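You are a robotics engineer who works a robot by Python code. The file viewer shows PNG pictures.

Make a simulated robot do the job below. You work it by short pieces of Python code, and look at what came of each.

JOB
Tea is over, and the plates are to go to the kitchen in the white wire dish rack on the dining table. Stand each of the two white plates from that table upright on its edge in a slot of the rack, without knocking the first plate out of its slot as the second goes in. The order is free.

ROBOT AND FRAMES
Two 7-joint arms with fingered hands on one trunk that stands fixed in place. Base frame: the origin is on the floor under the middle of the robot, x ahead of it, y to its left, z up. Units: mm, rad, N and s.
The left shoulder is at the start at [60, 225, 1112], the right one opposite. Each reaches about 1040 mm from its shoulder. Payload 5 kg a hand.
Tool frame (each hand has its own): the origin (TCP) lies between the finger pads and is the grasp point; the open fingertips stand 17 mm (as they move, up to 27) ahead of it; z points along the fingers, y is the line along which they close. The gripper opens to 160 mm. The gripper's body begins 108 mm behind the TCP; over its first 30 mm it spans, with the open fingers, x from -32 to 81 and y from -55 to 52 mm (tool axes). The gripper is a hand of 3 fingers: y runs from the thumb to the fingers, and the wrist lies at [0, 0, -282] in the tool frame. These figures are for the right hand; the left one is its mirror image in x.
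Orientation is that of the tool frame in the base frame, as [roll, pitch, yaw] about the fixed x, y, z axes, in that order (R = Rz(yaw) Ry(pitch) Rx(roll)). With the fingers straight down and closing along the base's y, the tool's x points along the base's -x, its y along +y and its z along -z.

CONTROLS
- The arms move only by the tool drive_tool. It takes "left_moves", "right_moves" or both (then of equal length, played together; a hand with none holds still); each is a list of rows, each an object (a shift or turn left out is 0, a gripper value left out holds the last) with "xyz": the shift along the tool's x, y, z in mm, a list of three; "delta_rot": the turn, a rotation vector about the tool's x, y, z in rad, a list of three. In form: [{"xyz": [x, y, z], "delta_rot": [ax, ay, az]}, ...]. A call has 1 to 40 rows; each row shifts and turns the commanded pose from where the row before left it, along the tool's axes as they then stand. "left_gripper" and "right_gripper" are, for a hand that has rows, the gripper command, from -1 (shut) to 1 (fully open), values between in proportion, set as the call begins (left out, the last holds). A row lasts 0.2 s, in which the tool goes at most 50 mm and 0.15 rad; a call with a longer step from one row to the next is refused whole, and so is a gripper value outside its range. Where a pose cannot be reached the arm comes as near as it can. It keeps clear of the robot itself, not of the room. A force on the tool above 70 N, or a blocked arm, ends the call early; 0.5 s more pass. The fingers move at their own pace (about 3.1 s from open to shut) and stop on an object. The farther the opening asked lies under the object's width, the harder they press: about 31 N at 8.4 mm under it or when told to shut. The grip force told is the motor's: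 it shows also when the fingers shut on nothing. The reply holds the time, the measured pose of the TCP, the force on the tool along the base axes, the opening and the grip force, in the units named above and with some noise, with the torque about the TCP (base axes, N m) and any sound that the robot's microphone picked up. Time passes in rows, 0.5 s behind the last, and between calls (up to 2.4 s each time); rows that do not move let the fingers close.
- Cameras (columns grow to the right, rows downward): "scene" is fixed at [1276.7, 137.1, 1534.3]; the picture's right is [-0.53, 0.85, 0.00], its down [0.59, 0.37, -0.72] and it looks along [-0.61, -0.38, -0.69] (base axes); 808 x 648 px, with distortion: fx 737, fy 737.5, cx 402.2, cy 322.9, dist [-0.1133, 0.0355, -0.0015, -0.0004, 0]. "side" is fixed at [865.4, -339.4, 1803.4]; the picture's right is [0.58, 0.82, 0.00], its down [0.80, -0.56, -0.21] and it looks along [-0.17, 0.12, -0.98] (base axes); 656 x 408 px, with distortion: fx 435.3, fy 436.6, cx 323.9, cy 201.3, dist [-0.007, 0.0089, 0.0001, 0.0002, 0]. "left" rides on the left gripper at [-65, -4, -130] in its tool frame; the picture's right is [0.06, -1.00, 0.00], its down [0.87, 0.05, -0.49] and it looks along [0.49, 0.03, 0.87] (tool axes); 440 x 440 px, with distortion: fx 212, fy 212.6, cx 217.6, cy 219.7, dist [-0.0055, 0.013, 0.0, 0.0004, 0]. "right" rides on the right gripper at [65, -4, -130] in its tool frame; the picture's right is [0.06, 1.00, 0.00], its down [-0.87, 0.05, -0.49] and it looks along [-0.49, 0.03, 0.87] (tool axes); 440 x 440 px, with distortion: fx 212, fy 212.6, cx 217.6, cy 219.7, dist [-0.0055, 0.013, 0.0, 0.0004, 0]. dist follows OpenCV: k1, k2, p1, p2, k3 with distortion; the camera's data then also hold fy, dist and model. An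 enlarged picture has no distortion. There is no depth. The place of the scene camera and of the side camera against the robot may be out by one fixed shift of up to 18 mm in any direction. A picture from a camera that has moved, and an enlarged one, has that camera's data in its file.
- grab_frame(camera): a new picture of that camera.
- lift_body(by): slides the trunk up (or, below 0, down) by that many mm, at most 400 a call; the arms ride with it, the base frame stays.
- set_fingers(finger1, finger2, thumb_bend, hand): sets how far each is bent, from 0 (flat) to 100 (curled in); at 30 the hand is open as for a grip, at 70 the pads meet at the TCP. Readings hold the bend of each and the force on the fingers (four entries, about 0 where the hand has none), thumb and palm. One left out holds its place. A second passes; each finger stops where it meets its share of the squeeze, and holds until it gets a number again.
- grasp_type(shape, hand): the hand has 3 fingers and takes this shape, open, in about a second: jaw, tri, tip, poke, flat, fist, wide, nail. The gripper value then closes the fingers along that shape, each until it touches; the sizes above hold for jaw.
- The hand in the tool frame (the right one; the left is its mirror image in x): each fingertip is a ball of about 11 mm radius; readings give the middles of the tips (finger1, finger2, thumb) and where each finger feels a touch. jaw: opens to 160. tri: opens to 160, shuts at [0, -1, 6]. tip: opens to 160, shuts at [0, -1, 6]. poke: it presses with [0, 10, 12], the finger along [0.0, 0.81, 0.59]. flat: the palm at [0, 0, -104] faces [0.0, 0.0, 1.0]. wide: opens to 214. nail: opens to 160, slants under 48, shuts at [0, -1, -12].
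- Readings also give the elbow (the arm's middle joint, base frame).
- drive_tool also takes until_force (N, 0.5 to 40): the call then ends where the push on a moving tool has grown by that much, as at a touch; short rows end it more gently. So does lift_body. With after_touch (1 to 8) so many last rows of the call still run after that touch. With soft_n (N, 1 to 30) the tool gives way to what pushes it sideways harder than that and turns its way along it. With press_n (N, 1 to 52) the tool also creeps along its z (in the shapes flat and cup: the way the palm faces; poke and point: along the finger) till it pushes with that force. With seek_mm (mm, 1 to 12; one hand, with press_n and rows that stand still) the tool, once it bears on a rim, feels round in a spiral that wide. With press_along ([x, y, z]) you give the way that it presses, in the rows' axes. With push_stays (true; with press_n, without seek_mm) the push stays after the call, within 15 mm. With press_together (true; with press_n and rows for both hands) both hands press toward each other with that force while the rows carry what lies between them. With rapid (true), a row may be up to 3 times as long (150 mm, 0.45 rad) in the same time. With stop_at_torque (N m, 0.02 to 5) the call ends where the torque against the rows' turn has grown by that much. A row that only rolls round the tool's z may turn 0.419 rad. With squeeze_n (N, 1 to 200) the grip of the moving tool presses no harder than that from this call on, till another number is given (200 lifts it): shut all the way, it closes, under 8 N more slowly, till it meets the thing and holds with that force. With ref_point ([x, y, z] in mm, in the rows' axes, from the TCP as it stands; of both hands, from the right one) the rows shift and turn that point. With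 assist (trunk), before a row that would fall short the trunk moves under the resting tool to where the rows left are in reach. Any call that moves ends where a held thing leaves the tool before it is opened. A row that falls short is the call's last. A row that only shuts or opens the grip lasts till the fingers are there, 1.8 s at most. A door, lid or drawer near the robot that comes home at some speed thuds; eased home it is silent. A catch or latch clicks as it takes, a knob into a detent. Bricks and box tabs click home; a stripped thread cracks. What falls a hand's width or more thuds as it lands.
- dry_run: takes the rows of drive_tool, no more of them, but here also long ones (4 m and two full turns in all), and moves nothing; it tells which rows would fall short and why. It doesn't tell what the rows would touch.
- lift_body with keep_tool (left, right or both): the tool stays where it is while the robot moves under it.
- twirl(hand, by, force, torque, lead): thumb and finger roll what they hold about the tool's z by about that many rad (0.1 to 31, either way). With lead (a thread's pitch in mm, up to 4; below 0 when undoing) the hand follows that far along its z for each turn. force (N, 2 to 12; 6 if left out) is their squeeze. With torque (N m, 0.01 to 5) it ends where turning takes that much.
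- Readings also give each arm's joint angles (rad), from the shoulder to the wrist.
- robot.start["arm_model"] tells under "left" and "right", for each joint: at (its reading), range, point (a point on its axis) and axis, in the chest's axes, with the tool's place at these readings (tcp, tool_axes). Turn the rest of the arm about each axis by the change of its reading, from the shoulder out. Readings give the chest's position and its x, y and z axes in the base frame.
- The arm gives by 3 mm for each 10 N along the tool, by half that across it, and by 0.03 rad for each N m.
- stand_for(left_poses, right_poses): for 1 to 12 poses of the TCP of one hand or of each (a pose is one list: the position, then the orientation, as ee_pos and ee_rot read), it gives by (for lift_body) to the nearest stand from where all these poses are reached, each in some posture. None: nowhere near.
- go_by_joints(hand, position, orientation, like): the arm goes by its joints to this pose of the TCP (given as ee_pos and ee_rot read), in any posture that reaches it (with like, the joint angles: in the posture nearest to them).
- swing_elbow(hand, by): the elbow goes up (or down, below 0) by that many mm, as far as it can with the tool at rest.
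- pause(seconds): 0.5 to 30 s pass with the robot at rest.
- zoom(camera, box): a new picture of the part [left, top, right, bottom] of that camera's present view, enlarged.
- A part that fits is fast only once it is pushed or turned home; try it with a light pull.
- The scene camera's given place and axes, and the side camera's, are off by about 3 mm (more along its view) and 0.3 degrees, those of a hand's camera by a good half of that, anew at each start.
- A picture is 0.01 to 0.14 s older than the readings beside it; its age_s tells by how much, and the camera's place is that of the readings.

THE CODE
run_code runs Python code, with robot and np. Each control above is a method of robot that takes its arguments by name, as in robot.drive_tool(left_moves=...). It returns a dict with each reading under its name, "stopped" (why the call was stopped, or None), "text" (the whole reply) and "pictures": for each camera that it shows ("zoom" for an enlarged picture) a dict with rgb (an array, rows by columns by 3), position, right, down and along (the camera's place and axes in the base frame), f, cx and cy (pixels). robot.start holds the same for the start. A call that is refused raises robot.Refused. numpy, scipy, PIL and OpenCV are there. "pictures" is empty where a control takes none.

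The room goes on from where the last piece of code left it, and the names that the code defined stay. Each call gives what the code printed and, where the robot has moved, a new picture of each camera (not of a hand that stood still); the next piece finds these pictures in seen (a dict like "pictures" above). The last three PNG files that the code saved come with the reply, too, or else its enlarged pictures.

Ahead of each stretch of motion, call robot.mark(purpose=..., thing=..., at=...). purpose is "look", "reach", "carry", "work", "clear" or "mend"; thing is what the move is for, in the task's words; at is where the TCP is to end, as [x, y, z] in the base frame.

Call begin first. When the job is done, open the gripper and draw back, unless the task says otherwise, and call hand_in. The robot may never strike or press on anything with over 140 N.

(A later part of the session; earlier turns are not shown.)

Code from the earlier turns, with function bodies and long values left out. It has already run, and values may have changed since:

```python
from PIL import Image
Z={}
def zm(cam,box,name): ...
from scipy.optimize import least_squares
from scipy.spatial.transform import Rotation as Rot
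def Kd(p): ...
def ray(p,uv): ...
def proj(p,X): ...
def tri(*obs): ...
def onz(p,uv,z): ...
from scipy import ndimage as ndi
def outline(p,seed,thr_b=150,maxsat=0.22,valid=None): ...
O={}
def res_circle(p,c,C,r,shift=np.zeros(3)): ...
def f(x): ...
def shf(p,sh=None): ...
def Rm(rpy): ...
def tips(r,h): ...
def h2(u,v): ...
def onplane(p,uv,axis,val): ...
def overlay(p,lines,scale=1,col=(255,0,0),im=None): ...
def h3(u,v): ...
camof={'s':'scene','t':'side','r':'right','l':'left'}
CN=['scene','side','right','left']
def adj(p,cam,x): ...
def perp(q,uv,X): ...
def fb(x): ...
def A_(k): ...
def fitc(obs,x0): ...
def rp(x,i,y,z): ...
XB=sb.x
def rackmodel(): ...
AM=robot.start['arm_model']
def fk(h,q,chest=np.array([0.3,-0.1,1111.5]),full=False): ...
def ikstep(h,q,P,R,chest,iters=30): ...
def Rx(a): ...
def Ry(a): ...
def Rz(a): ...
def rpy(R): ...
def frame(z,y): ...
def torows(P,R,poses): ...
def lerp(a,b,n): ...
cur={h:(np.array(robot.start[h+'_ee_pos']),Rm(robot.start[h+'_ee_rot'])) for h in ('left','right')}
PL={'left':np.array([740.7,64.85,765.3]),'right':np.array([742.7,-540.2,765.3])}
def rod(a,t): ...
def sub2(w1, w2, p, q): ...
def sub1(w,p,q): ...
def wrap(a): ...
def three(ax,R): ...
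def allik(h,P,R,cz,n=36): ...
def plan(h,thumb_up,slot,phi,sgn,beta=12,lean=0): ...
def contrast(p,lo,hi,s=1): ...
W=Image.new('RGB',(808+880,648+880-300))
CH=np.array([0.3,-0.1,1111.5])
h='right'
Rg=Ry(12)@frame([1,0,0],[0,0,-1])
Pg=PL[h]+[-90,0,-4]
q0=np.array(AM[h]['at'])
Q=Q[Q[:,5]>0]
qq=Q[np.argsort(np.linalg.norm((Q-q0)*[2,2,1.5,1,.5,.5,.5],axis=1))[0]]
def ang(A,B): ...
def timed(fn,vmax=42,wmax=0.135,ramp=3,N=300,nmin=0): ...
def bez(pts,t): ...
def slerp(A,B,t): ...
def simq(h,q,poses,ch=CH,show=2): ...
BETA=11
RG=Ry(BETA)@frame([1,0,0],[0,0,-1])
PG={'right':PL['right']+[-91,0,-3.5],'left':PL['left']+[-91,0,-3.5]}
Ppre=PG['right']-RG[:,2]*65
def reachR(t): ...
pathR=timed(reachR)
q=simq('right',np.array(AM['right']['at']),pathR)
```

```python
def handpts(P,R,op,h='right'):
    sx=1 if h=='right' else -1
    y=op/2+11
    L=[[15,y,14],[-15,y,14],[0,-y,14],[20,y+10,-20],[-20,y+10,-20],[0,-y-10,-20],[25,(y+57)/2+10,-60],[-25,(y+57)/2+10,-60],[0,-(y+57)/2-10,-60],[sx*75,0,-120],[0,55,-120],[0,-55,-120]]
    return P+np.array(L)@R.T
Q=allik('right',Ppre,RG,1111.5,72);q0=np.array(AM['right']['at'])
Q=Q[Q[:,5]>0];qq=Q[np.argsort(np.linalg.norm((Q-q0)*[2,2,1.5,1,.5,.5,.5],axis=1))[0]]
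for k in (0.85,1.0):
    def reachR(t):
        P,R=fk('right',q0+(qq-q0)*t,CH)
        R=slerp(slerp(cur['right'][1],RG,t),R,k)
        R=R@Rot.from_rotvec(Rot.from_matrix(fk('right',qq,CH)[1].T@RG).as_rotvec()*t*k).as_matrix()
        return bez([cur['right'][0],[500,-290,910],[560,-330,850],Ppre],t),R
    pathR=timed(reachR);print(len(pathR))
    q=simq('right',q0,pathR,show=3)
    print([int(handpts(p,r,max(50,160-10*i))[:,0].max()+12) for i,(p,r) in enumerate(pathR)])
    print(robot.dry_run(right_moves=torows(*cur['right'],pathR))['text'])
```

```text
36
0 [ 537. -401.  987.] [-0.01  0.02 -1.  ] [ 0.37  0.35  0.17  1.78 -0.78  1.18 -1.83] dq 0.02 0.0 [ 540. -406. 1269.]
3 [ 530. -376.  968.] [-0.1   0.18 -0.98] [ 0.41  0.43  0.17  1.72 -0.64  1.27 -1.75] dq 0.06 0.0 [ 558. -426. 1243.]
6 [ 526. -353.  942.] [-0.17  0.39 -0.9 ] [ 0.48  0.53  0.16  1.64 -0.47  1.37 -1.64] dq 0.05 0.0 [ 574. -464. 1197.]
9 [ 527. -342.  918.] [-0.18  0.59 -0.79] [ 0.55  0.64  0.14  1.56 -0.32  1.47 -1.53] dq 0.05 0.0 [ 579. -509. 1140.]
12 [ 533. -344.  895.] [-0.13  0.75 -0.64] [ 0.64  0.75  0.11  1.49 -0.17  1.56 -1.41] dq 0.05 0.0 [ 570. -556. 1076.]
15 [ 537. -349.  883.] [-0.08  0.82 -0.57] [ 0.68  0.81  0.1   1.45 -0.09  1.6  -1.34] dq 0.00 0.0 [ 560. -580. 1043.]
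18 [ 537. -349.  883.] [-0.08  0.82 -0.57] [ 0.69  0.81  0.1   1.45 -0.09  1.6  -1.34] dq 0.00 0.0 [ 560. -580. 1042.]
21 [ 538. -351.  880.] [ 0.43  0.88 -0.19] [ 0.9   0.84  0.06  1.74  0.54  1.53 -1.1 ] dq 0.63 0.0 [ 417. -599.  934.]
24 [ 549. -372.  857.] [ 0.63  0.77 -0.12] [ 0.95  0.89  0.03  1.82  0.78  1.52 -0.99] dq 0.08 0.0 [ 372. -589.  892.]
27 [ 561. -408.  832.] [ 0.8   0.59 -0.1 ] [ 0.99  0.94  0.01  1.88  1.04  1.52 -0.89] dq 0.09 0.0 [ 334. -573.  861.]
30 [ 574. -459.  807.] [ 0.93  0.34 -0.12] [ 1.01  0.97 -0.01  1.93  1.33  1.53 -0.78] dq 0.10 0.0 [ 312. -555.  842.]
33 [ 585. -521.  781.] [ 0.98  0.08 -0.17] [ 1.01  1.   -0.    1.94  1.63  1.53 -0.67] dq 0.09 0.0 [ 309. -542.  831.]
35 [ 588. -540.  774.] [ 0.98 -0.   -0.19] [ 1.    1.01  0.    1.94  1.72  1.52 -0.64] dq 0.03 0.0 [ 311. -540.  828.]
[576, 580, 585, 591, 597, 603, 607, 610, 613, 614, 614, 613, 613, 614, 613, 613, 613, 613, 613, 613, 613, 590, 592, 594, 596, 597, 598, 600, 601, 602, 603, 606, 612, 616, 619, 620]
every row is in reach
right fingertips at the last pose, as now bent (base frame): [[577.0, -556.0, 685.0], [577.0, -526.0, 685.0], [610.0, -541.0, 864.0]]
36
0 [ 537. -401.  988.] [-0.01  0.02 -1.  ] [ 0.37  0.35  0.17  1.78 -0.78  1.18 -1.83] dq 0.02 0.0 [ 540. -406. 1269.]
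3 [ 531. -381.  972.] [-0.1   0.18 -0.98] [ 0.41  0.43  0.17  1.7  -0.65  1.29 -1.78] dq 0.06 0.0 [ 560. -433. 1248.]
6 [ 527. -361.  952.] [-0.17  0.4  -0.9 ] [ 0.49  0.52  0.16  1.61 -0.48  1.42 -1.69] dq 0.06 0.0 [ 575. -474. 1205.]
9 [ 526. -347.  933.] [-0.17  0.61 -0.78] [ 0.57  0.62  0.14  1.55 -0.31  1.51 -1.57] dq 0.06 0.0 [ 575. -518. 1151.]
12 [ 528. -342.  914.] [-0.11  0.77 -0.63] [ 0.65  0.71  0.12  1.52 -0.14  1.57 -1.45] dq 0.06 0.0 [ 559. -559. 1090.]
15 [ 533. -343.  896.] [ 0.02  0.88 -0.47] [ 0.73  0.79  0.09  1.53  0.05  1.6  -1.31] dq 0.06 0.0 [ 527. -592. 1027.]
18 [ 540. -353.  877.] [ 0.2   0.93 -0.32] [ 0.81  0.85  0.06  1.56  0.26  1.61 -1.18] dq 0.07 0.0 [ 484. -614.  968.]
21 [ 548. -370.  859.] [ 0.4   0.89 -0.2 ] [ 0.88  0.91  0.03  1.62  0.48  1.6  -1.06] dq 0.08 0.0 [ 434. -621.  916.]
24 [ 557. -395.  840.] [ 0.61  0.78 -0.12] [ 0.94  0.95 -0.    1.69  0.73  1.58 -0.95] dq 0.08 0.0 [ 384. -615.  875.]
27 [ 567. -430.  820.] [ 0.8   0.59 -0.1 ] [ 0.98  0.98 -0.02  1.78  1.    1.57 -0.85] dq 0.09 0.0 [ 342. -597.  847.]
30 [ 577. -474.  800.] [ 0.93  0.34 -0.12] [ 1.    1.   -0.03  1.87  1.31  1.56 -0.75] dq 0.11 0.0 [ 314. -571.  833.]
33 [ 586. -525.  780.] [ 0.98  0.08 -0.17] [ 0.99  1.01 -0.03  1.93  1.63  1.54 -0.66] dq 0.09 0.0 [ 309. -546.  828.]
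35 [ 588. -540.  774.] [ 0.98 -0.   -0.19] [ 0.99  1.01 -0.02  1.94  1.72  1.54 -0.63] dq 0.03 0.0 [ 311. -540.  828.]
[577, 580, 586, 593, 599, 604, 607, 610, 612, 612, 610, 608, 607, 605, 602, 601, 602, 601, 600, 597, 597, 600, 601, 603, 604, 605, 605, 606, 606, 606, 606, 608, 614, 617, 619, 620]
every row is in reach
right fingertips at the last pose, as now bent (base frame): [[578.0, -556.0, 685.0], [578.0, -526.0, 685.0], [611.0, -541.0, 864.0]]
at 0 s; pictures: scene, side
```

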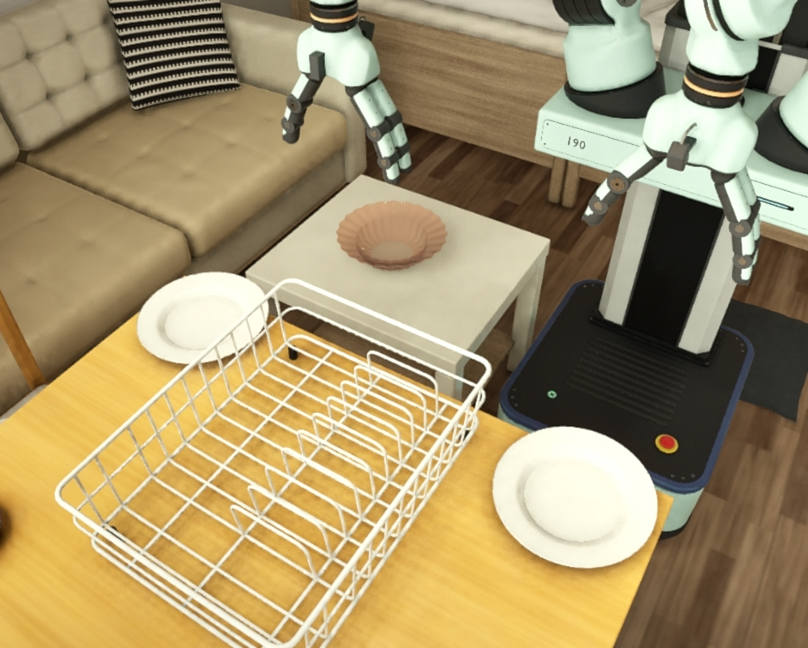

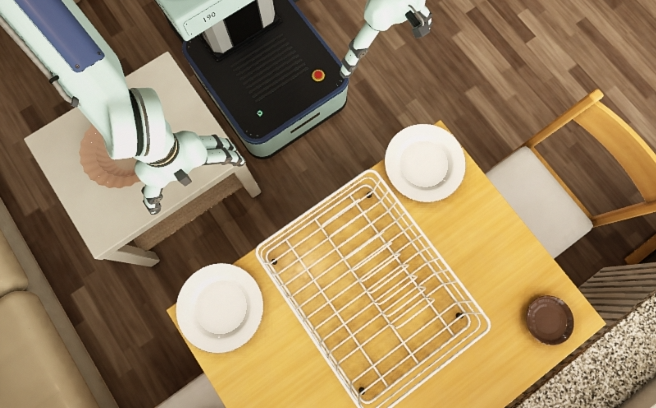

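```python
for tu in (1,0):
  for phi in (0,15,25):
    h='right';W,a=plan(h,tu,2,phi,-1,beta=6,lean=0)
    for nm,w in (('up',W[-2]),('fin',W[-1])):
        Q=allik(h,*w,1140,24);Q=Q[(Q[:,5]<0)&(Q[:,4]<0)&(abs(Q[:,2])<1.5)];print('thumbup',tu,'phi',phi,nm,len(Q))
        for q in Q: print('   ',q,fk(h,q,np.array([0,0,1140]),True)[2][3].round())
for tu,q7 in ((1,-2.75),(0,0.4)):
    R=Ry(8)@frame([1,0,0],[0,0,-1 if tu else 1]);Pp=PG['right']-R[:,2]*100
    Q=allik('right',Pp,R,1111.5,72);Q=Q[Q[:,5]<0];qq=Q[np.argsort(np.linalg.norm((Q-q0)*[2,2,1.5,1,.5,.5,.5],axis=1))[0]];print(qq)
    for t in np.linspace(0,1,11):
        P,R,pts,_=fk('right',q0+(qq-q0)*t,CH,True);print(round(t,1),P.round(),'z',R[:,2],'y',R[:,1],'maxx',handpts(P,R,160)[:,0].max().round()+12)
```

```text
thumbup 1 phi 0 up 5
    [-0.2   1.03 -0.18  0.64 -2.83 -1.7  -2.51] [ 418. -223. 1325.]
    [-0.44  1.23 -1.29  0.64 -1.73 -1.84 -2.77] [ 422. -146. 1301.]
    [-0.41  1.16 -1.03  0.64 -2.02 -1.76 -2.73] [ 419. -162. 1314.]
    [-0.35  1.1  -0.76  0.64 -2.3  -1.71 -2.68] [ 417. -181. 1323.]
    [-0.28  1.06 -0.48  0.64 -2.57 -1.69 -2.6 ] [ 417. -202. 1327.]
thumbup 1 phi 0 fin 4
    [-0.47  1.32 -1.2   0.87 -1.88 -1.5  -2.99] [ 426. -120. 1272.]
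    [-0.42  1.22 -0.95  0.87 -2.18 -1.4  -2.93] [ 425. -145. 1292.]
    [-0.34  1.15 -0.68  0.87 -2.48 -1.34 -2.84] [ 425. -175. 1304.]
    [-0.24  1.1  -0.39  0.87 -2.78 -1.32 -2.72] [ 426. -207. 1308.]
thumbup 1 phi 15 up 6
    [-0.04  0.99 -0.1   0.66 -2.64 -1.67 -2.65] [ 417. -279. 1321.]
    [-0.33  1.25 -1.49  0.66 -1.21 -2.01 -2.82] [ 434. -184. 1285.]
    [-0.31  1.18 -1.23  0.66 -1.52 -1.9  -2.85] [ 429. -197. 1301.]
    [-0.27  1.11 -0.96  0.66 -1.81 -1.8  -2.84] [ 424. -215. 1314.]
    [-0.21  1.05 -0.69  0.66 -2.1  -1.73 -2.8 ] [ 420. -235. 1322.]
    [-0.13  1.01 -0.4   0.66 -2.38 -1.68 -2.73] [ 418. -257. 1324.]
thumbup 1 phi 15 fin 2
    [ 0.03  1.04 -0.03  0.87 -2.83 -1.33 -2.8 ] [ 426. -295. 1295.]
    [-0.08  1.06 -0.33  0.87 -2.54 -1.34 -2.92] [ 428. -264. 1301.]
thumbup 1 phi 25 up 7
    [ 0.07  1.   -0.03  0.63 -2.5  -1.7  -2.72] [ 418. -312. 1305.]
    [ 0.16  1.01  0.26  0.63 -2.76 -1.7  -2.63] [ 417. -331. 1296.]
    [-0.23  1.24 -1.43  0.63 -1.05 -2.09 -2.82] [ 441. -222. 1274.]
    [-0.2   1.17 -1.17  0.63 -1.36 -1.97 -2.86] [ 435. -235. 1289.]
    [-0.16  1.1  -0.9   0.63 -1.66 -1.86 -2.87] [ 429. -252. 1301.]
    [-0.1   1.05 -0.62  0.63 -1.95 -1.78 -2.84] [ 424. -271. 1307.]
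    [-0.02  1.01 -0.33  0.63 -2.23 -1.72 -2.79] [ 420. -292. 1309.]
thumbup 1 phi 25 fin 1
    [ 0.14  1.07  0.02  0.82 -2.66 -1.38 -2.91] [ 426. -328. 1273.]
thumbup 0 phi 0 up 5
    [-0.2   1.03 -0.18  0.64 -2.83 -1.7   0.63] [ 418. -223. 1325.]
    [-0.44  1.23 -1.29  0.64 -1.73 -1.84  0.38] [ 422. -147. 1301.]
    [-0.41  1.16 -1.03  0.64 -2.02 -1.76  0.41] [ 419. -163. 1314.]
    [-0.35  1.1  -0.76  0.64 -2.3  -1.71  0.46] [ 417. -182. 1323.]
    [-0.28  1.06 -0.48  0.64 -2.57 -1.69  0.54] [ 417. -202. 1327.]
thumbup 0 phi 0 fin 5
    [-0.49  1.42 -1.45  0.87 -1.58 -1.62  0.13] [ 429. -100. 1247.]
    [-0.47  1.32 -1.2   0.87 -1.88 -1.5   0.15] [ 426. -120. 1272.]
    [-0.41  1.22 -0.95  0.87 -2.18 -1.4   0.21] [ 425. -145. 1292.]
    [-0.34  1.15 -0.68  0.87 -2.48 -1.34  0.3 ] [ 425. -175. 1304.]
    [-0.24  1.1  -0.39  0.87 -2.78 -1.32  0.42] [ 427. -207. 1308.]
thumbup 0 phi 15 up 6
    [-0.04  0.99 -0.1   0.66 -2.64 -1.67  0.49] [ 417. -279. 1321.]
    [-0.33  1.25 -1.49  0.66 -1.21 -2.01  0.32] [ 434. -184. 1285.]
    [-0.31  1.18 -1.23  0.66 -1.52 -1.9   0.3 ] [ 429. -197. 1301.]
    [-0.27  1.11 -0.96  0.66 -1.81 -1.8   0.31] [ 424. -215. 1314.]
    [-0.21  1.05 -0.69  0.66 -2.1  -1.73  0.35] [ 420. -235. 1322.]
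    [-0.13  1.01 -0.4   0.66 -2.38 -1.68  0.41] [ 418. -257. 1324.]
thumbup 0 phi 15 fin 6
    [ 0.03  1.04 -0.03  0.87 -2.83 -1.33  0.34] [ 426. -295. 1294.]
    [-0.36  1.36 -1.4   0.87 -1.33 -1.74  0.04] [ 443. -155. 1246.]
    [-0.33  1.27 -1.15  0.87 -1.63 -1.6   0.03] [ 439. -176. 1270.]
    [-0.27  1.18 -0.89  0.87 -1.93 -1.48  0.05] [ 435. -202. 1288.]
    [-0.19  1.11 -0.62  0.87 -2.24 -1.39  0.12] [ 431. -232. 1298.]
    [-0.08  1.06 -0.33  0.87 -2.54 -1.34  0.22] [ 428. -264. 1301.]
thumbup 0 phi 25 up 7
    [ 0.07  1.   -0.03  0.63 -2.5  -1.7   0.42] [ 418. -312. 1304.]
    [ 0.16  1.01  0.26  0.63 -2.76 -1.7   0.51] [ 417. -331. 1295.]
    [-0.23  1.24 -1.43  0.63 -1.05 -2.09  0.32] [ 441. -223. 1274.]
    [-0.2   1.17 -1.17  0.63 -1.36 -1.97  0.28] [ 435. -235. 1289.]
    [-0.16  1.1  -0.9   0.63 -1.66 -1.86  0.28] [ 429. -252. 1301.]
    [-0.1   1.05 -0.62  0.63 -1.95 -1.78  0.3 ] [ 424. -271. 1307.]
    [-0.02  1.01 -0.33  0.63 -2.23 -1.73  0.35] [ 421. -292. 1308.]
thumbup 0 phi 25 fin 6
    [ 0.14  1.07  0.02  0.82 -2.66 -1.38  0.23] [ 427. -328. 1273.]
    [-0.24  1.35 -1.36  0.82 -1.16 -1.84  0.03] [ 452. -198. 1233.]
    [-0.21  1.26 -1.11  0.82 -1.47 -1.7  -0.  ] [ 447. -218. 1255.]
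    [-0.15  1.18 -0.84  0.82 -1.77 -1.58  0.  ] [ 441. -243. 1271.]
    [-0.07  1.12 -0.57  0.82 -2.07 -1.48  0.05] [ 436. -271. 1279.]
    [ 0.03  1.08 -0.28  0.82 -2.37 -1.41  0.13] [ 431. -300. 1280.]
[ 0.88  1.05 -0.24  1.97 -0.37 -1.86 -2.68]
0.0 [ 538. -404.  990.] z [ 0.  0. -1.] y [0. 1. 0.] maxx 575.0
0.1 [ 576. -435.  939.] z [ 0.14 -0.01 -0.99] y [-0.15  0.99 -0.03] maxx 604.0
0.2 [ 607. -462.  894.] z [ 0.28 -0.02 -0.96] y [-0.28  0.95 -0.1 ] maxx 649.0
0.3 [ 631. -487.  855.] z [ 0.42 -0.03 -0.91] y [-0.39  0.9  -0.2 ] maxx 684.0
0.4 [ 646. -509.  824.] z [ 0.55 -0.03 -0.84] y [-0.46  0.83 -0.33] maxx 707.0
0.5 [ 653. -528.  801.] z [ 0.66 -0.04 -0.75] y [-0.49  0.74 -0.47] maxx 718.0
0.6 [ 650. -542.  784.] z [ 0.77 -0.05 -0.64] y [-0.48  0.63 -0.62] maxx 716.0
0.7 [ 638. -552.  775.] z [ 0.85 -0.05 -0.52] y [-0.43  0.5  -0.75] maxx 702.0
0.8 [ 618. -556.  771.] z [ 0.92 -0.05 -0.4 ] y [-0.36  0.34 -0.87] maxx 675.0
0.9 [ 589. -552.  771.] z [ 0.96 -0.03 -0.27] y [-0.26  0.18 -0.95] maxx 638.0
1.0 [ 553. -540.  776.] z [ 0.99 -0.   -0.14] y [-0.14  0.   -0.99] maxx 591.0
[ 0.96  1.04 -0.14  1.97 -0.45 -1.77  0.38]
0.0 [ 538. -404.  990.] z [ 0.  0. -1.] y [0. 1. 0.] maxx 575.0
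0.1 [ 574. -435.  939.] z [ 0.13 -0.01 -0.99] y [0.15 0.99 0.01] maxx 618.0
0.2 [ 604. -463.  894.] z [ 0.27 -0.02 -0.96] y [0.29 0.95 0.06] maxx 660.0
0.3 [ 627. -487.  856.] z [ 0.4  -0.02 -0.91] y [0.42 0.89 0.16] maxx 695.0
0.4 [ 642. -508.  824.] z [ 0.53 -0.02 -0.85] y [0.51 0.81 0.3 ] maxx 717.0
0.5 [ 648. -525.  800.] z [ 0.65 -0.02 -0.76] y [0.55 0.7  0.45] maxx 727.0
0.6 [ 646. -539.  783.] z [ 0.76 -0.02 -0.66] y [0.55 0.58 0.61] maxx 724.0
0.7 [ 635. -548.  773.] z [ 0.84 -0.02 -0.54] y [0.49 0.44 0.75] maxx 707.0
0.8 [ 616. -551.  769.] z [ 0.91 -0.02 -0.41] y [0.4  0.29 0.87] maxx 678.0
0.9 [ 588. -549.  770.] z [ 0.96 -0.01 -0.28] y [0.27 0.14 0.95] maxx 639.0
1.0 [ 553. -540.  776.] z [ 0.99  0.   -0.14] y [ 0.14 -0.    0.99] maxx 591.0
at 0 s; pictures: none, as the robot has not moved
```

```python
BETA=8
RG=Ry(BETA)@frame([1,0,0],[0,0,-1])
Ppre=PG['right']-RG[:,2]*55
Q=allik('right',Ppre,RG,1111.5,72);Q=Q[Q[:,5]>0];qq=Q[np.argsort(np.linalg.norm((Q-q0)*[2,2,1.5,1,.5,.5,.5],axis=1))[0]]
def mkreach(h,q0,qq,cp,P0_,R0_,P1,R1):
    Ra=fk(h,q0,CH)[1];Rb=fk(h,qq,CH)[1]
    def fn(t):
        R=fk(h,q0+(qq-q0)*t,CH)[1]
        R=R@Rot.from_rotvec(Rot.from_matrix(Ra.T@R0_).as_rotvec()*(1-t)+Rot.from_matrix(Rb.T@R1).as_rotvec()*t).as_matrix()
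        return bez([P0_]+cp+[P1],t),R
    return fn
pathR=timed(mkreach('right',q0,qq,[[520,-350,910],[555,-410,830]],*cur['right'],Ppre,RG),wmax=0.146,ramp=2);print(len(pathR))
q=simq('right',q0,pathR,show=4)
print([int(handpts(p,r,max(36,160-10*i))[:,0].max()+12) for i,(p,r) in enumerate(pathR)])
rows=torows(*cur['right'],pathR)
d=robot.dry_run(right_moves=rows);print(d['text'])
def upd(r):
    global last
    last=r
    for h in ('left','right'):
        if h+'_ee_pos' in r: cur[h]=(np.array(r[h+'_ee_pos']),Rm(r[h+'_ee_rot']))
    return r
def brief(r,h):
    print('t',r['time_s'],'stopped',r['stopped'])
    print('\n'.join(l for l in r['text'].split('\n') if not l.startswith('left_' if h=='right' else 'right_')))
if 'every row is in reach' in d['text']:
    robot.mark(purpose='reach',thing='right white plate',at=[float(v) for v in PG['right']])
    r=upd(robot.drive_tool(right_moves=rows,right_gripper=-0.55));brief(r,'right');print(Ppre,rpy(RG))
```

```text
32
0 [ 538. -402.  987.] [-0.02  0.03 -1.  ] [ 0.37  0.36  0.17  1.77 -0.77  1.19 -1.84] dq 0.02 0.0 [ 543. -410. 1269.]
4 [ 534. -389.  959.] [-0.16  0.32 -0.93] [ 0.48  0.51  0.15  1.58 -0.56  1.43 -1.78] dq 0.06 0.0 [ 578. -480. 1221.]
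8 [ 534. -384.  928.] [-0.18  0.63 -0.76] [ 0.6   0.68  0.12  1.42 -0.36  1.64 -1.65] dq 0.05 0.0 [ 585. -561. 1141.]
12 [ 538. -390.  898.] [-0.06  0.85 -0.52] [ 0.73  0.83  0.08  1.34 -0.14  1.78 -1.46] dq 0.06 0.0 [ 554. -629. 1046.]
16 [ 546. -405.  869.] [ 0.19  0.94 -0.3 ] [ 0.85  0.94  0.03  1.34  0.14  1.82 -1.23] dq 0.08 0.0 [ 493. -669.  952.]
20 [ 557. -431.  840.] [ 0.5   0.86 -0.13] [ 0.94  1.01 -0.02  1.44  0.49  1.77 -1.  ] dq 0.09 0.0 [ 417. -672.  875.]
24 [ 571. -466.  811.] [ 0.79  0.61 -0.05] [ 0.99  1.04 -0.07  1.62  0.9   1.7  -0.82] dq 0.11 0.0 [ 349. -638.  827.]
28 [ 588. -513.  783.] [ 0.97  0.22 -0.09] [ 0.99  1.06 -0.07  1.81  1.4   1.64 -0.7 ] dq 0.13 0.0 [ 315. -576.  808.]
31 [ 597. -540.  769.] [ 0.99 -0.   -0.14] [ 0.97  1.06 -0.04  1.89  1.69  1.62 -0.65] dq 0.05 0.0 [ 318. -540.  809.]
[578, 585, 594, 603, 610, 616, 620, 622, 622, 621, 619, 614, 611, 607, 606, 606, 604, 601, 598, 601, 603, 605, 607, 608, 610, 611, 612, 614, 615, 621, 625, 627]
every row is in reach
right fingertips at the last pose, as now bent (base frame): [[592.0, -556.0, 680.0], [592.0, -526.0, 680.0], [615.0, -540.0, 861.0]]
t 6.8 stopped None
time_s: 6.8
right_ee_pos: [598.1, -540.9, 768.8]
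right_ee_rot: [-1.71, -0.004, -1.57]
right_contact_force: [0.3, -0.2, -0.7]
right_wrist_torque: [-0.01, -0.03, 0.01]
right_width: 36.2
right_finger_force: 0.2
right_shape: jaw
right_bend: [61.0, 61.0, 61.0]
right_finger forces: [0.0, 0.0, 0.0, 0.0, 0.1, 0.1]
right_fingertips: [[15.3, 28.4, 6.2], [-14.8, 28.1, 6.4], [0.0, -29.9, 4.5]]
right_joint angles: [0.888, 1.061, -0.133, 1.89, 1.7, 1.695, -0.646]
right_elbow: [291.2, -552.3, 1159.9]
right joints allow a turn about the tool's z of: [3.665, -2.443]
trunk travel left (down, up): [-500.0, 90.0]
chest position: [-0.0, -1.1, 1110.2]
chest axes: [[1.0, 0.0, -0.0001], [0.0, 1.0, 0.0002], [0.0001, -0.0002, 1.0]]
[ 597.24 -540.2   769.45] [-1.71  0.   -1.57]
at 7 s; pictures: scene, right, side
```

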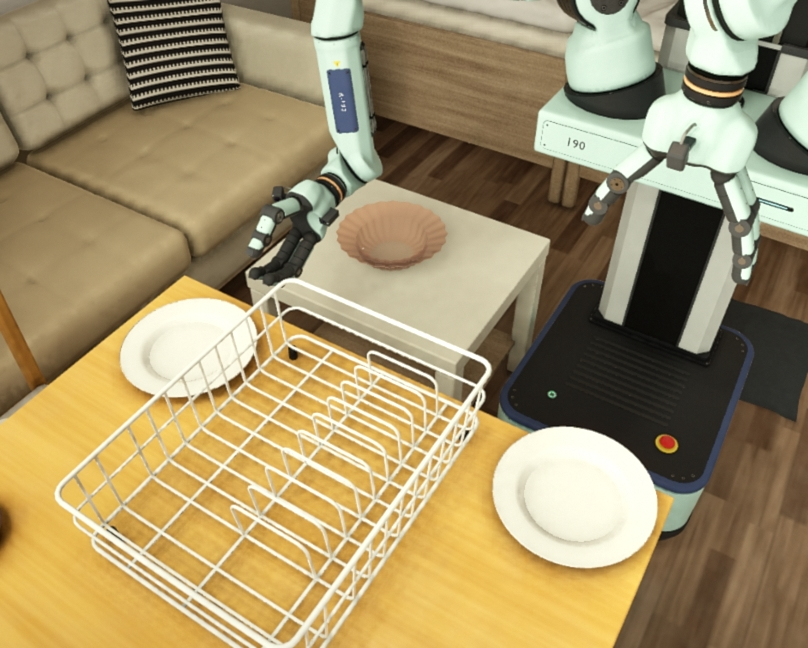

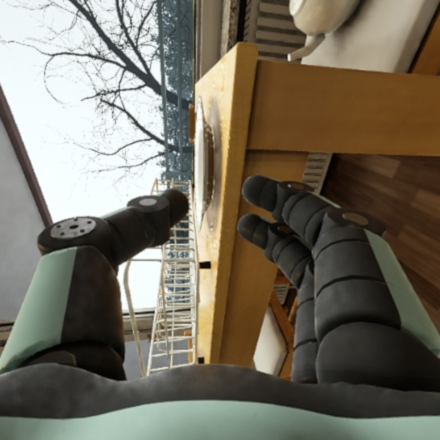

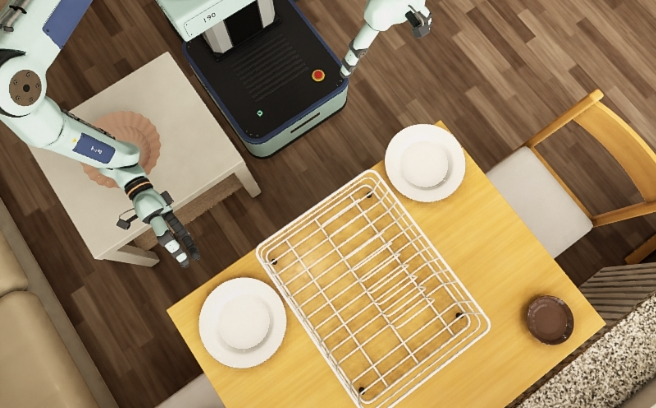

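```python
def zz(cam,box,name):
    r=robot.zoom(camera=cam,box=box);p=r['pictures']['zoom'];Z[name]=p;Image.fromarray(p['rgb']).save(name+'.png');return p
zz('scene',[100,200,340,410],'sR2');zz('side',[160,200,310,380],'tR2');zz('right',[130,70,310,270],'rR2')
O['tR2']=outline(Z['tR2'],(345,280),130,0.3)
X=onz(A_('tR2'),O['tR2'],765.3)
s_=least_squares(lambda x:np.linalg.norm(X[:,:2]-x[:2],axis=1)-x[2],[790,-520,100],loss='soft_l1');print(s_.x,np.std(s_.fun))
print(r['text'])
```

```text
[ 806.45 -512.02  100.01] 0.33189266589466704
time_s: 6.8
left_ee_pos: [528.6, 53.5, 1014.2]
left_ee_rot: [-3.141, 0.001, 3.141]
left_contact_force: [-0.6, -0.6, -0.2]
left_wrist_torque: [-0.01, -0.01, -0.01]
left_width: 159.9
left_finger_force: 0.1
left_shape: jaw
left_bend: [30.0, 30.0, 30.0]
left_finger forces: [0.0, 0.1, 0.0, 0.1, 0.0, 0.0]
left_fingertips: [[-15.1, 91.3, 6.1], [15.0, 91.5, 5.9], [0.2, -92.0, 4.8]]
left_joint angles: [-0.508, 0.529, -0.082, 1.796, -0.649, 1.169, 1.89]
left_elbow: [267.8, 230.7, 1457.4]
right_ee_pos: [598.1, -540.9, 768.8]
right_ee_rot: [-1.71, -0.004, -1.57]
right_contact_force: [0.3, -0.2, -0.7]
right_wrist_torque: [-0.01, -0.03, 0.01]
right_width: 36.2
right_finger_force: 0.2
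right_shape: jaw
right_bend: [61.0, 61.0, 61.0]
right_finger forces: [0.0, 0.0, 0.0, 0.0, 0.1, 0.1]
right_fingertips: [[15.3, 28.4, 6.2], [-14.8, 28.1, 6.4], [0.0, -29.9, 4.5]]
right_joint angles: [0.888, 1.061, -0.133, 1.89, 1.7, 1.695, -0.646]
right_elbow: [291.2, -552.3, 1159.9]
right joints allow a turn about the tool's z of: [3.665, -2.443]
trunk travel left (down, up): [-500.0, 90.0]
chest position: [-0.0, -1.1, 1110.2]
chest axes: [[1.0, 0.0, -0.0001], [0.0, 1.0, 0.0002], [0.0001, -0.0002, 1.0]]
at 7 s; pictures: sR2.png, tR2.png, rR2.png
```

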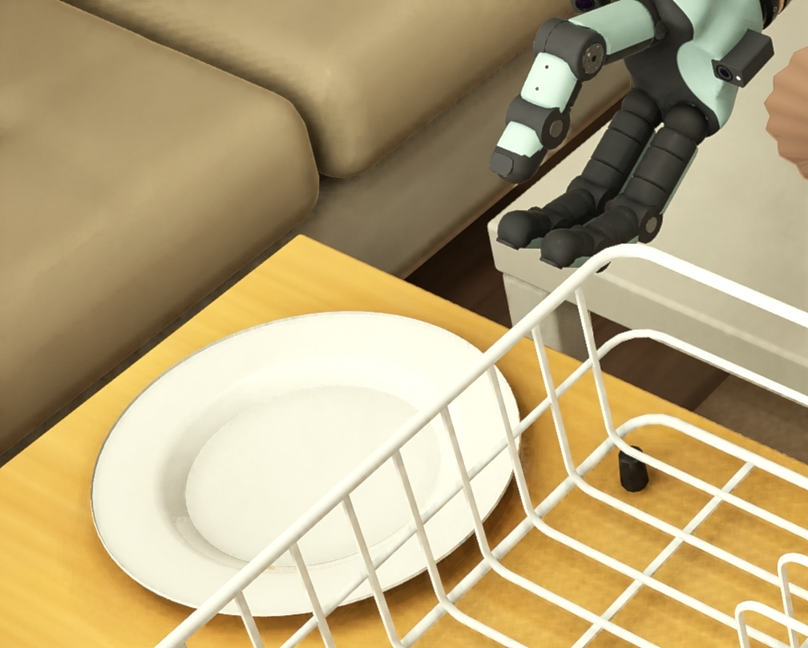

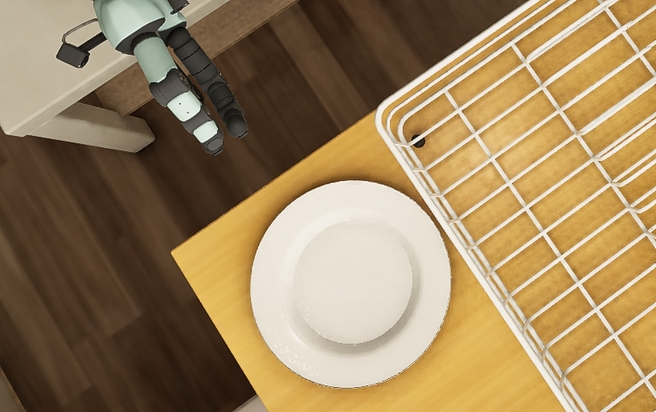

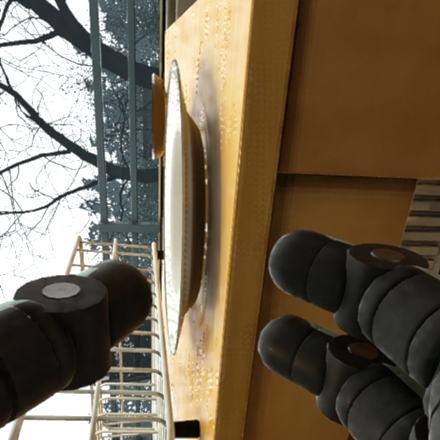

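```python
p=zz('right',[180,88,232,148],'rP1');p2=zz('right',[180,180,232,240],'rP2');p3=zz('right',[160,85,310,240],'rP3')
Cn=np.array([806.5,-512.0,765.3])
def circ(C,r,R=np.eye(3),n=120):
    t=np.linspace(0,2*np.pi,n);return C+np.c_[r*np.cos(t),r*np.sin(t),0*t]@R.T
W=Image.new('RGB',(1760,880))
W.paste(overlay(p,[],2),(0,0));W.paste(overlay(p2,[],2),(880,0));W.save('o.png')
overlay(p3,[circ(Cn,100.7),circ(Cn-[0,0,20.5],62),[[673,-651,744.8],[673,-300,744.8]]],3).save('o2.png')
print(p['position'],p['right'],p['along'])
```

```text
[ 468.5 -605.8  792. ] [-0.14 -0.07 -0.99] [ 0.86  0.49 -0.15]
at 7 s; pictures: rP3.png, o.png, o2.png
```

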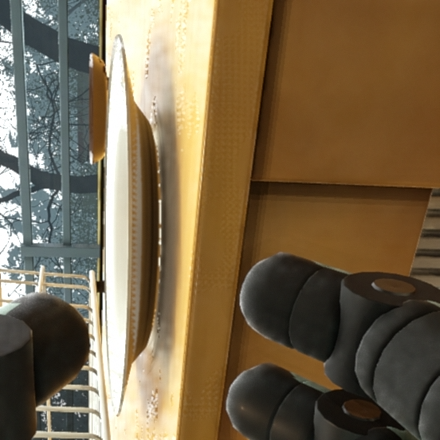

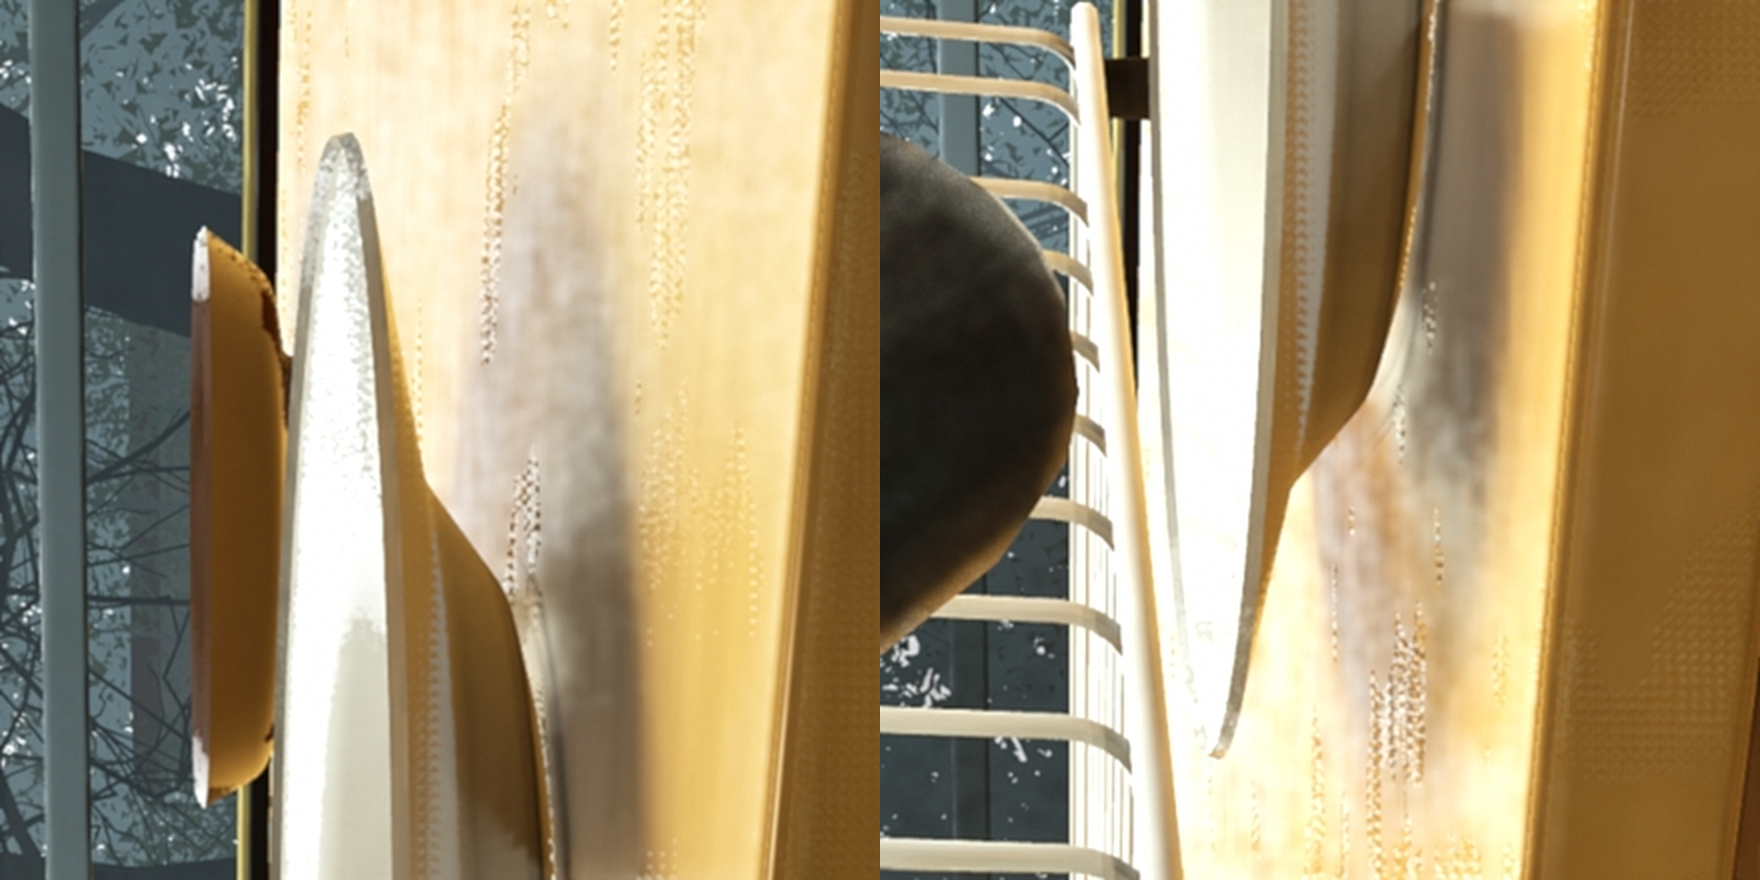

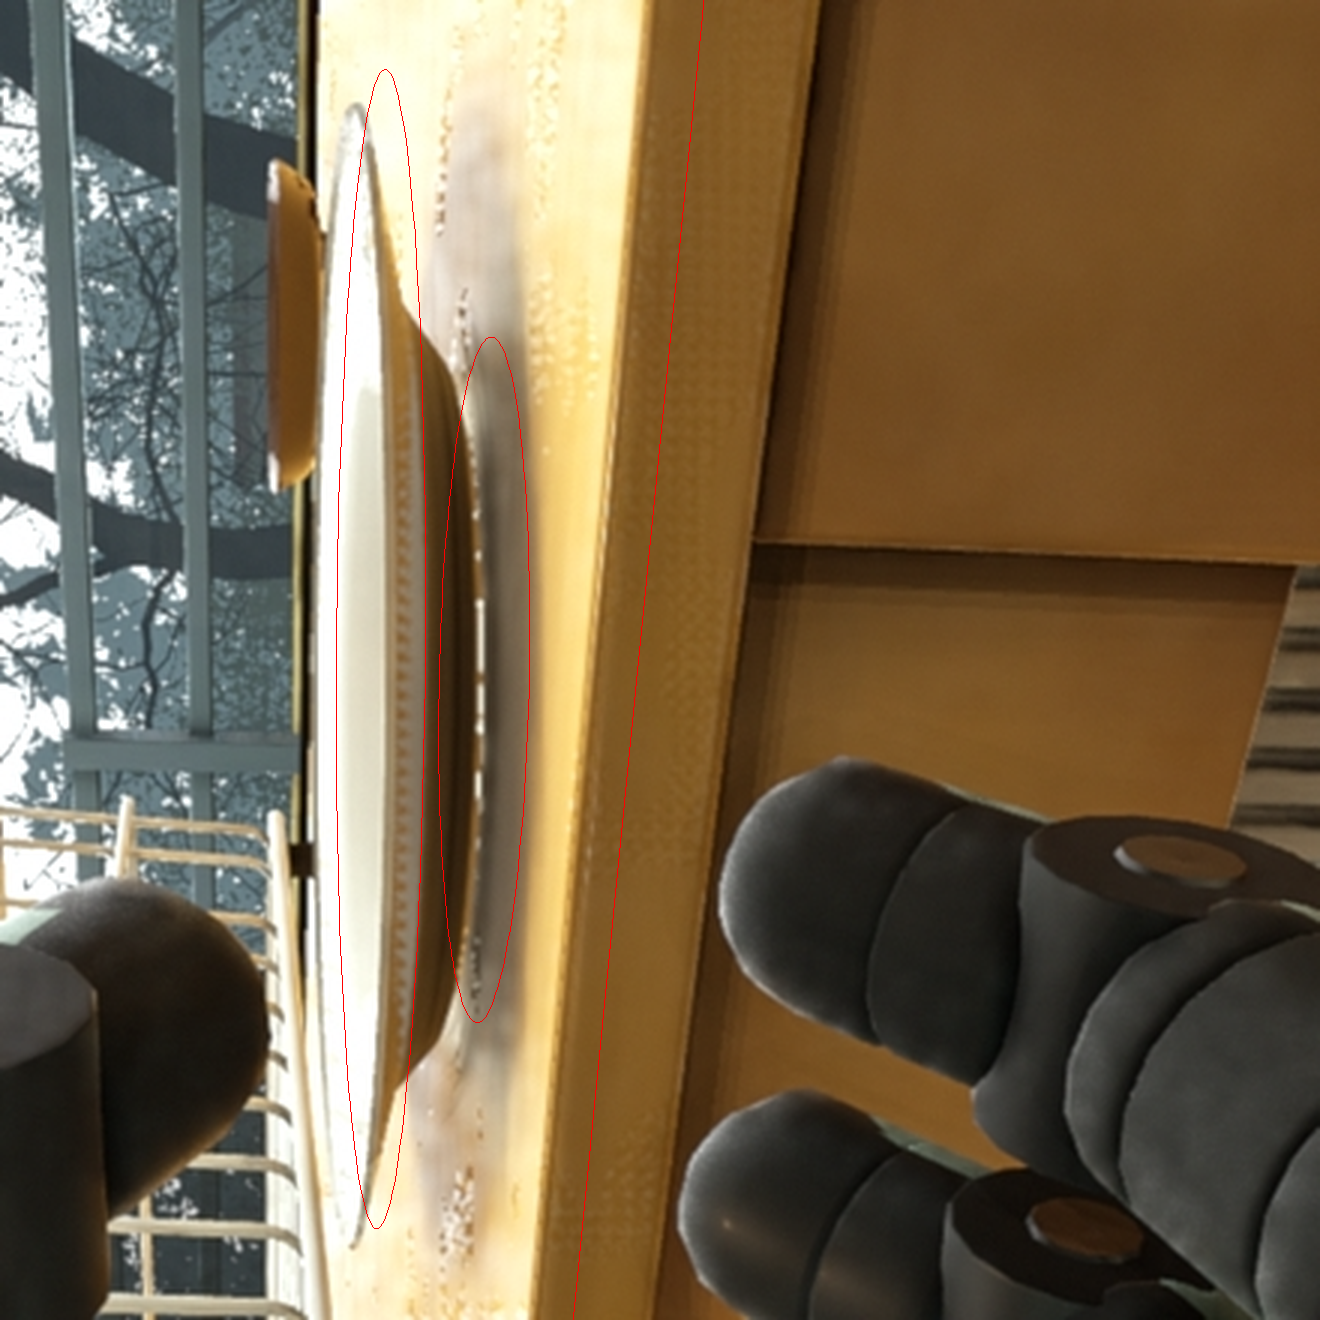

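```python
def adj(p,cam,x):
    i=CN.index(cam); d=x[6*i:6*i+3].copy(); w=x[6*i+3:6*i+6]
    if i<2: d=d+x[24:27]
    else:
        B=np.array([p['right'],p['down'],p['along']]).T; d=B@d; w=B@w
    R=Rot.from_rotvec(w/1000).as_matrix()
    q=dict(p);q['position']=p['position']+d
    for k in ('right','down','along'): q[k]=R@p[k]
    return q
O['sR2']=outline(Z['sR2'],(300,470),150,0.25,lambda c:((c[:,0]<170)&(c[:,1]<600))|((c[:,1]<345)&(c[:,0]<460)))
rimpts=[('rP3',h3(*u)) for u in [(355,103),(384,350),(386,600),(385,850),(377,1100),(352,1247),(329,250),(319,500),(316,750),(322,1000),(372,190)]]
edgepts=[('rP3',h3(*u)) for u in [(645,20),(622,300),(600,600),(573,900),(535,1300)]]+[('rR',(380,151)),('rR',(430,154)),('lL',(400,82)),('lL',(62,108)),('sL',(698,315)),('sL',(150,63)),('tL',(388,39)),('tR',(135,214)),('tR2',(171,251)),('tR2',(350,128)),('sR2',(300,234)),('sR2',(700,409))]
Tn=tips(last,'right')
tipobs2=[('rP3','right',h3(846,898),Tn[0]),('rP3','right',h3(790,1205),Tn[1]),('tR2','side',(212,142),Tn[2]),('sR2','scene',(512,162),Tn[2]),('sR2','scene',(517,230),Tn[0]),('sR2','scene',(560,249),Tn[1])]
def raycirc(q,uv,C,r):
    # px distance -> mm
    pts=circ(C,r,n=720);v=ray(q,uv);d=pts-q['position'];e=np.linalg.norm(np.cross(d,v),axis=1);i=np.argmin(e)
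    t=pts[(i+1)%720]-pts[i-1];n=np.cross(v,t);n/=np.linalg.norm(n);return n@d[i]
O2={k:O[k] for k in ('tR2','sR2')}
O={k:v for k,v in O.items() if k not in O2}
def fb2(x):
    out=list(fb(x))
    C=np.array([x[41],x[42],x[38]])
    for k in O2:
        q=adj(Z[k],camof[k[0]],x); c=O2[k][::max(1,len(O2[k])//20)];px=np.linalg.norm(C-q['position'])/q['f']
        out+=list((res_circle(q,c,C,x[39])+0.7*px)/1.0)
    for k,uv in rimpts: out.append(raycirc(adj(Z[k],'right',x),uv,C,x[39])/0.5)
    for k,uv in edgepts:
        q=adj(Z[k],camof[k[0]],x);v=ray(q,uv);A=np.array([x[43],-240,x[44]]);n=np.cross(v,[x[45]/1000,1,0]);n/=np.linalg.norm(n);out.append(n@(A-q['position'])/0.8)
    for k,cam,uv,X in tipobs2: out+=list(perp(adj(Z[k],cam,x),uv,X)/2.0)
    return np.array(out)
x0=np.r_[XB,806,-512,673,748,0];x0[12:24]=0;x0[38]+=3
sb=least_squares(fb2,x0,loss='soft_l1',diff_step=None);XB=sb.x
print(XB[:24].reshape(4,6),XB[24:27]);print('rack',XB[27:34],XB[40]);print('plates',XB[34:40],XB[41:43]);print('table',XB[43:]);print(np.std(sb.fun),sb.fun[-40:])
# profile of the underside
q=A_('rP1');Cn=np.array([XB[41],XB[42],XB[38]])
for k,L in (('rP1',[(345,133),(385,260),(428,482),(505,590),(528,680)]),('rP2',[(1218-880,757),(1250-880,620),(1292-880,485),(1368-880,400)])):
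    q=A_(k)
    for uv in L:
        v=ray(q,h2(*uv));t=((Cn-q['position'])[:2]@v[:2])/(v[:2]@v[:2]);X=q['position']+t*v;print(k,np.linalg.norm((X-Cn)[:2]).round(1),X[2].round(1))
print('table underside',onplane(A_('rP3'),h3(745,600),0,XB[43]))
```

```text
[[-0.42 -0.73  0.91 -0.75 -7.02 -4.3 ]
 [-0.04  1.23 -1.04  2.54 -3.52 -3.1 ]
 [ 2.83 -1.24 -4.31 -0.83  0.4  -0.61]
 [ 1.05  0.02  0.15 -0.18  0.92  0.56]] [-10.48   8.29  -1.66]
rack [ 725.37   29.99 -240.72 -137.27  771.42  847.13   -1.96] 5.896359411659499
plates [ 739.55   64.03  739.8  -538.28  767.8   100.3 ] [ 803.28 -510.45]
table [670.7  747.89  -0.22]
0.5550446708257253 [-0.25 -0.18  0.71  0.38 -0.53 -0.14 -0.26  0.23 -0.1   0.25  0.35 -0.27 -0.1   0.48  0.39 -0.11  0.3   0.09  0.03 -0.43 -0.11  0.77 -0.07  0.31
 -0.29 -1.07 -0.65  3.71 -0.34 -0.45 -0.24 -0.34 -0.15 -3.35  1.14 -0.02  0.08 -0.21 -0.01 -0.3 ]
rP1 100.4 767.3
rP1 90.1 763.0
rP1 70.8 757.8
rP1 61.2 749.4
rP1 52.7 746.5
rP2 100.7 767.2
rP2 85.9 763.2
rP2 71.0 758.2
rP2 61.6 749.4
table underside [ 670.7  -563.73  730.58]
at 7 s; pictures: none, as the robot has not moved
```

```python
def intool(p,uv,axis,val,pose):
    P,R=pose;o=R.T@(p['position']-P);v=R.T@ray(p,uv);return o+v*(val-o[axis])/v[axis]
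pr=seen['right'] if 'right' in seen else None
print('DIP',intool(A_('rP3'),h3(1180,860),0,27,cur['right']),'thumb DIP',intool(A_('rR2'),(60,290),0,12,cur['right']))
if pr is not None:
    q=adj(pr,'right',XB);print('PIP',intool(q,(354,217),0,28,cur['right']),'thumb PIP',intool(q,(74,228),0,13,cur['right']))
ZT=748.0;XE=670.7
PL['right']=np.array([XB[41],XB[42],XB[38]]);PL['left']=np.array([XB[34],XB[35],XB[38]])
def plate_top(r): return np.interp(r,[0,60,72.5,100.4],[-12.3,-12.3,-3.5,0.5])
def spheres(P,R,op,h='right'):
    y=op/2+10.2;sx=1 if h=='right' else -1
    L=[]
    for x in (15,-15): L+=[(x,y,6,11),(x,y+12,-14,12.5),(x,(y+12+y*0.5+46)/2,-32,12.5),(x,y*0.5+46,-50,14),(x,48,-80,14),(x,38,-110,18)]
    L+=[(0,-y-1.5,5,11),(0,-y-14,-15,13),(0,-y*0.5-48,-50,15),(0,-40,-110,18),(sx*68,-4,-135,20),(0,0,-150,55)]
    L=np.array(L);return P+L[:,:3]@R.T,L[:,3]
def clear_table(c,r):
    dx=np.maximum(XE-c[:,0],0);dz=np.maximum(np.maximum(c[:,2]-ZT,ZT-18-c[:,2]),0);return np.hypot(dx,dz)-r
PROF=np.array([(rr,plate_top(rr)) for rr in np.linspace(0,100.4,101)]+[(rr,np.interp(rr,[55,61.4,71,100.4],[-20,-18.4,-9.8,-1])) for rr in np.linspace(55,100.4,46)])
def clear_plate(c,r,C,n=np.array([0,0,1.])):
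    d=c-C;z=d@n;rr=np.linalg.norm(d-np.outer(z,n),axis=1)
    return np.hypot(rr[:,None]-PROF[:,0],z[:,None]-PROF[:,1]).min(1)-r
YAW=25
RD=Rz(YAW)@Ry(62)@frame([1,0,0],[0,0,-1])
u=np.array([np.cos(np.radians(YAW)),np.sin(np.radians(YAW)),0])
ball=PL['right']-u*46+[0,0,-12.3+11+4]
PD=ball-RD@[0,28.2,6.3]
def toDrag(t):
    R=slerp(cur['right'][1],RD,min(1,t*1.1)**0.9 if t<0.909 else 1)
    b0=cur['right'][0]+cur['right'][1]@[0,28.2,6.3]
    b=bez([b0,b0+[25,5,80],ball+[-25,-8,65],ball],t)
    return b-R@[0,28.2,6.3],R
pathD=timed(toDrag,vmax=35,wmax=0.12,ramp=2);print(len(pathD))
qn=np.array(last['right_joint angles']);q=simq('right',qn,pathD,show=1)
print([(round(clear_table(*spheres(p,r,36)).min()),round(clear_plate(*spheres(p,r,36),PL['right']).min())) for p,r in pathD])
dragv=np.array([-83,-27,-4.])
q=simq('right',q,lerp((PD,RD),(PD+dragv,RD),3))
print(clear_plate(*spheres(PD+[-7.6,-3.5,-4],RD,36),PL['right']))
print(robot.dry_run(right_moves=torows(*cur['right'],pathD+[(PD+dragv,RD)]))['text'])
```

```text
DIP [ 27.    46.99 -15.81] thumb DIP [ 12.   -40.97 -17.53]
PIP [ 28.    59.85 -54.04] thumb PIP [ 13.   -64.97 -51.1 ]
12
0 [ 601. -540.  774.] [ 0.99  0.01 -0.17] [ 0.87  1.03 -0.15  1.9   1.72  1.64 -0.61] dq 0.05 0.0 [ 323. -544.  822.]
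1 [ 608. -539.  786.] [ 0.97  0.04 -0.24] [ 0.82  0.97 -0.18  1.92  1.76  1.54 -0.53] dq 0.11 0.0 [ 334. -550.  852.]
2 [ 622. -538.  802.] [ 0.94  0.07 -0.33] [ 0.73  0.88 -0.24  1.93  1.8   1.36 -0.39] dq 0.18 0.0 [ 357. -558.  896.]
3 [ 639. -536.  816.] [ 0.9   0.1  -0.42] [ 0.65  0.82 -0.28  1.9   1.81  1.18 -0.22] dq 0.19 0.0 [ 386. -565.  936.]
4 [ 660. -534.  827.] [ 0.85  0.13 -0.51] [ 0.57  0.77 -0.31  1.85  1.77  0.99 -0.03] dq 0.19 0.0 [ 421. -571.  971.]
5 [ 682. -533.  834.] [ 0.79  0.15 -0.6 ] [ 0.5   0.76 -0.33  1.76  1.66  0.82  0.21] dq 0.24 0.0 [ 460. -576. 1002.]
6 [ 705. -531.  836.] [ 0.72  0.17 -0.67] [ 0.44  0.77 -0.36  1.64  1.45  0.71  0.51] dq 0.30 0.0 [ 502. -579. 1026.]
7 [ 727. -529.  833.] [ 0.64  0.19 -0.74] [ 0.36  0.83 -0.44  1.5   1.19  0.7   0.83] dq 0.32 0.0 [ 547. -581. 1043.]
8 [ 748. -527.  826.] [ 0.56  0.19 -0.81] [ 0.28  0.91 -0.55  1.33  0.96  0.79  1.09] dq 0.25 0.0 [ 591. -581. 1053.]
9 [ 766. -524.  812.] [ 0.47  0.2  -0.86] [ 0.24  1.02 -0.65  1.14  0.77  0.92  1.27] dq 0.19 0.0 [ 635. -580. 1055.]
10 [ 777. -522.  799.] [ 0.43  0.2  -0.88] [ 0.24  1.1  -0.68  1.03  0.71  0.99  1.33] dq 0.12 0.0 [ 657. -578. 1048.]
11 [ 781. -521.  789.] [ 0.43  0.2  -0.88] [ 0.25  1.12 -0.68  1.    0.71  0.99  1.34] dq 0.03 0.0 [ 662. -576. 1038.]
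[(58, 89), (53, 85), (46, 76), (43, 64), (44, 52), (48, 42), (51, 34), (50, 30), (45, 27), (34, 19), (21, 13), (12, 4)]
0 [ 754. -530.  788.] [ 0.43  0.2  -0.88] [ 0.26  1.06 -0.66  1.12  0.74  0.94  1.27] dq 0.12 0.0 [ 634. -585. 1037.]
2 [ 698. -548.  785.] [ 0.43  0.2  -0.88] [ 0.3   0.96 -0.61  1.31  0.79  0.87  1.12] dq 0.09 0.0 [ 579. -603. 1034.]
[  0.22   1.35  10.05  20.3   52.38  79.98   0.2    1.35  10.05  20.3   52.38  79.99  28.33  49.86  88.1  120.98 118.81  94.46]
every row is in reach
right fingertips at the last pose, as now bent (base frame): [[684.0, -570.0, 768.0], [672.0, -543.0, 768.0], [724.0, -535.0, 797.0]]
at 7 s; pictures: scene, side
```

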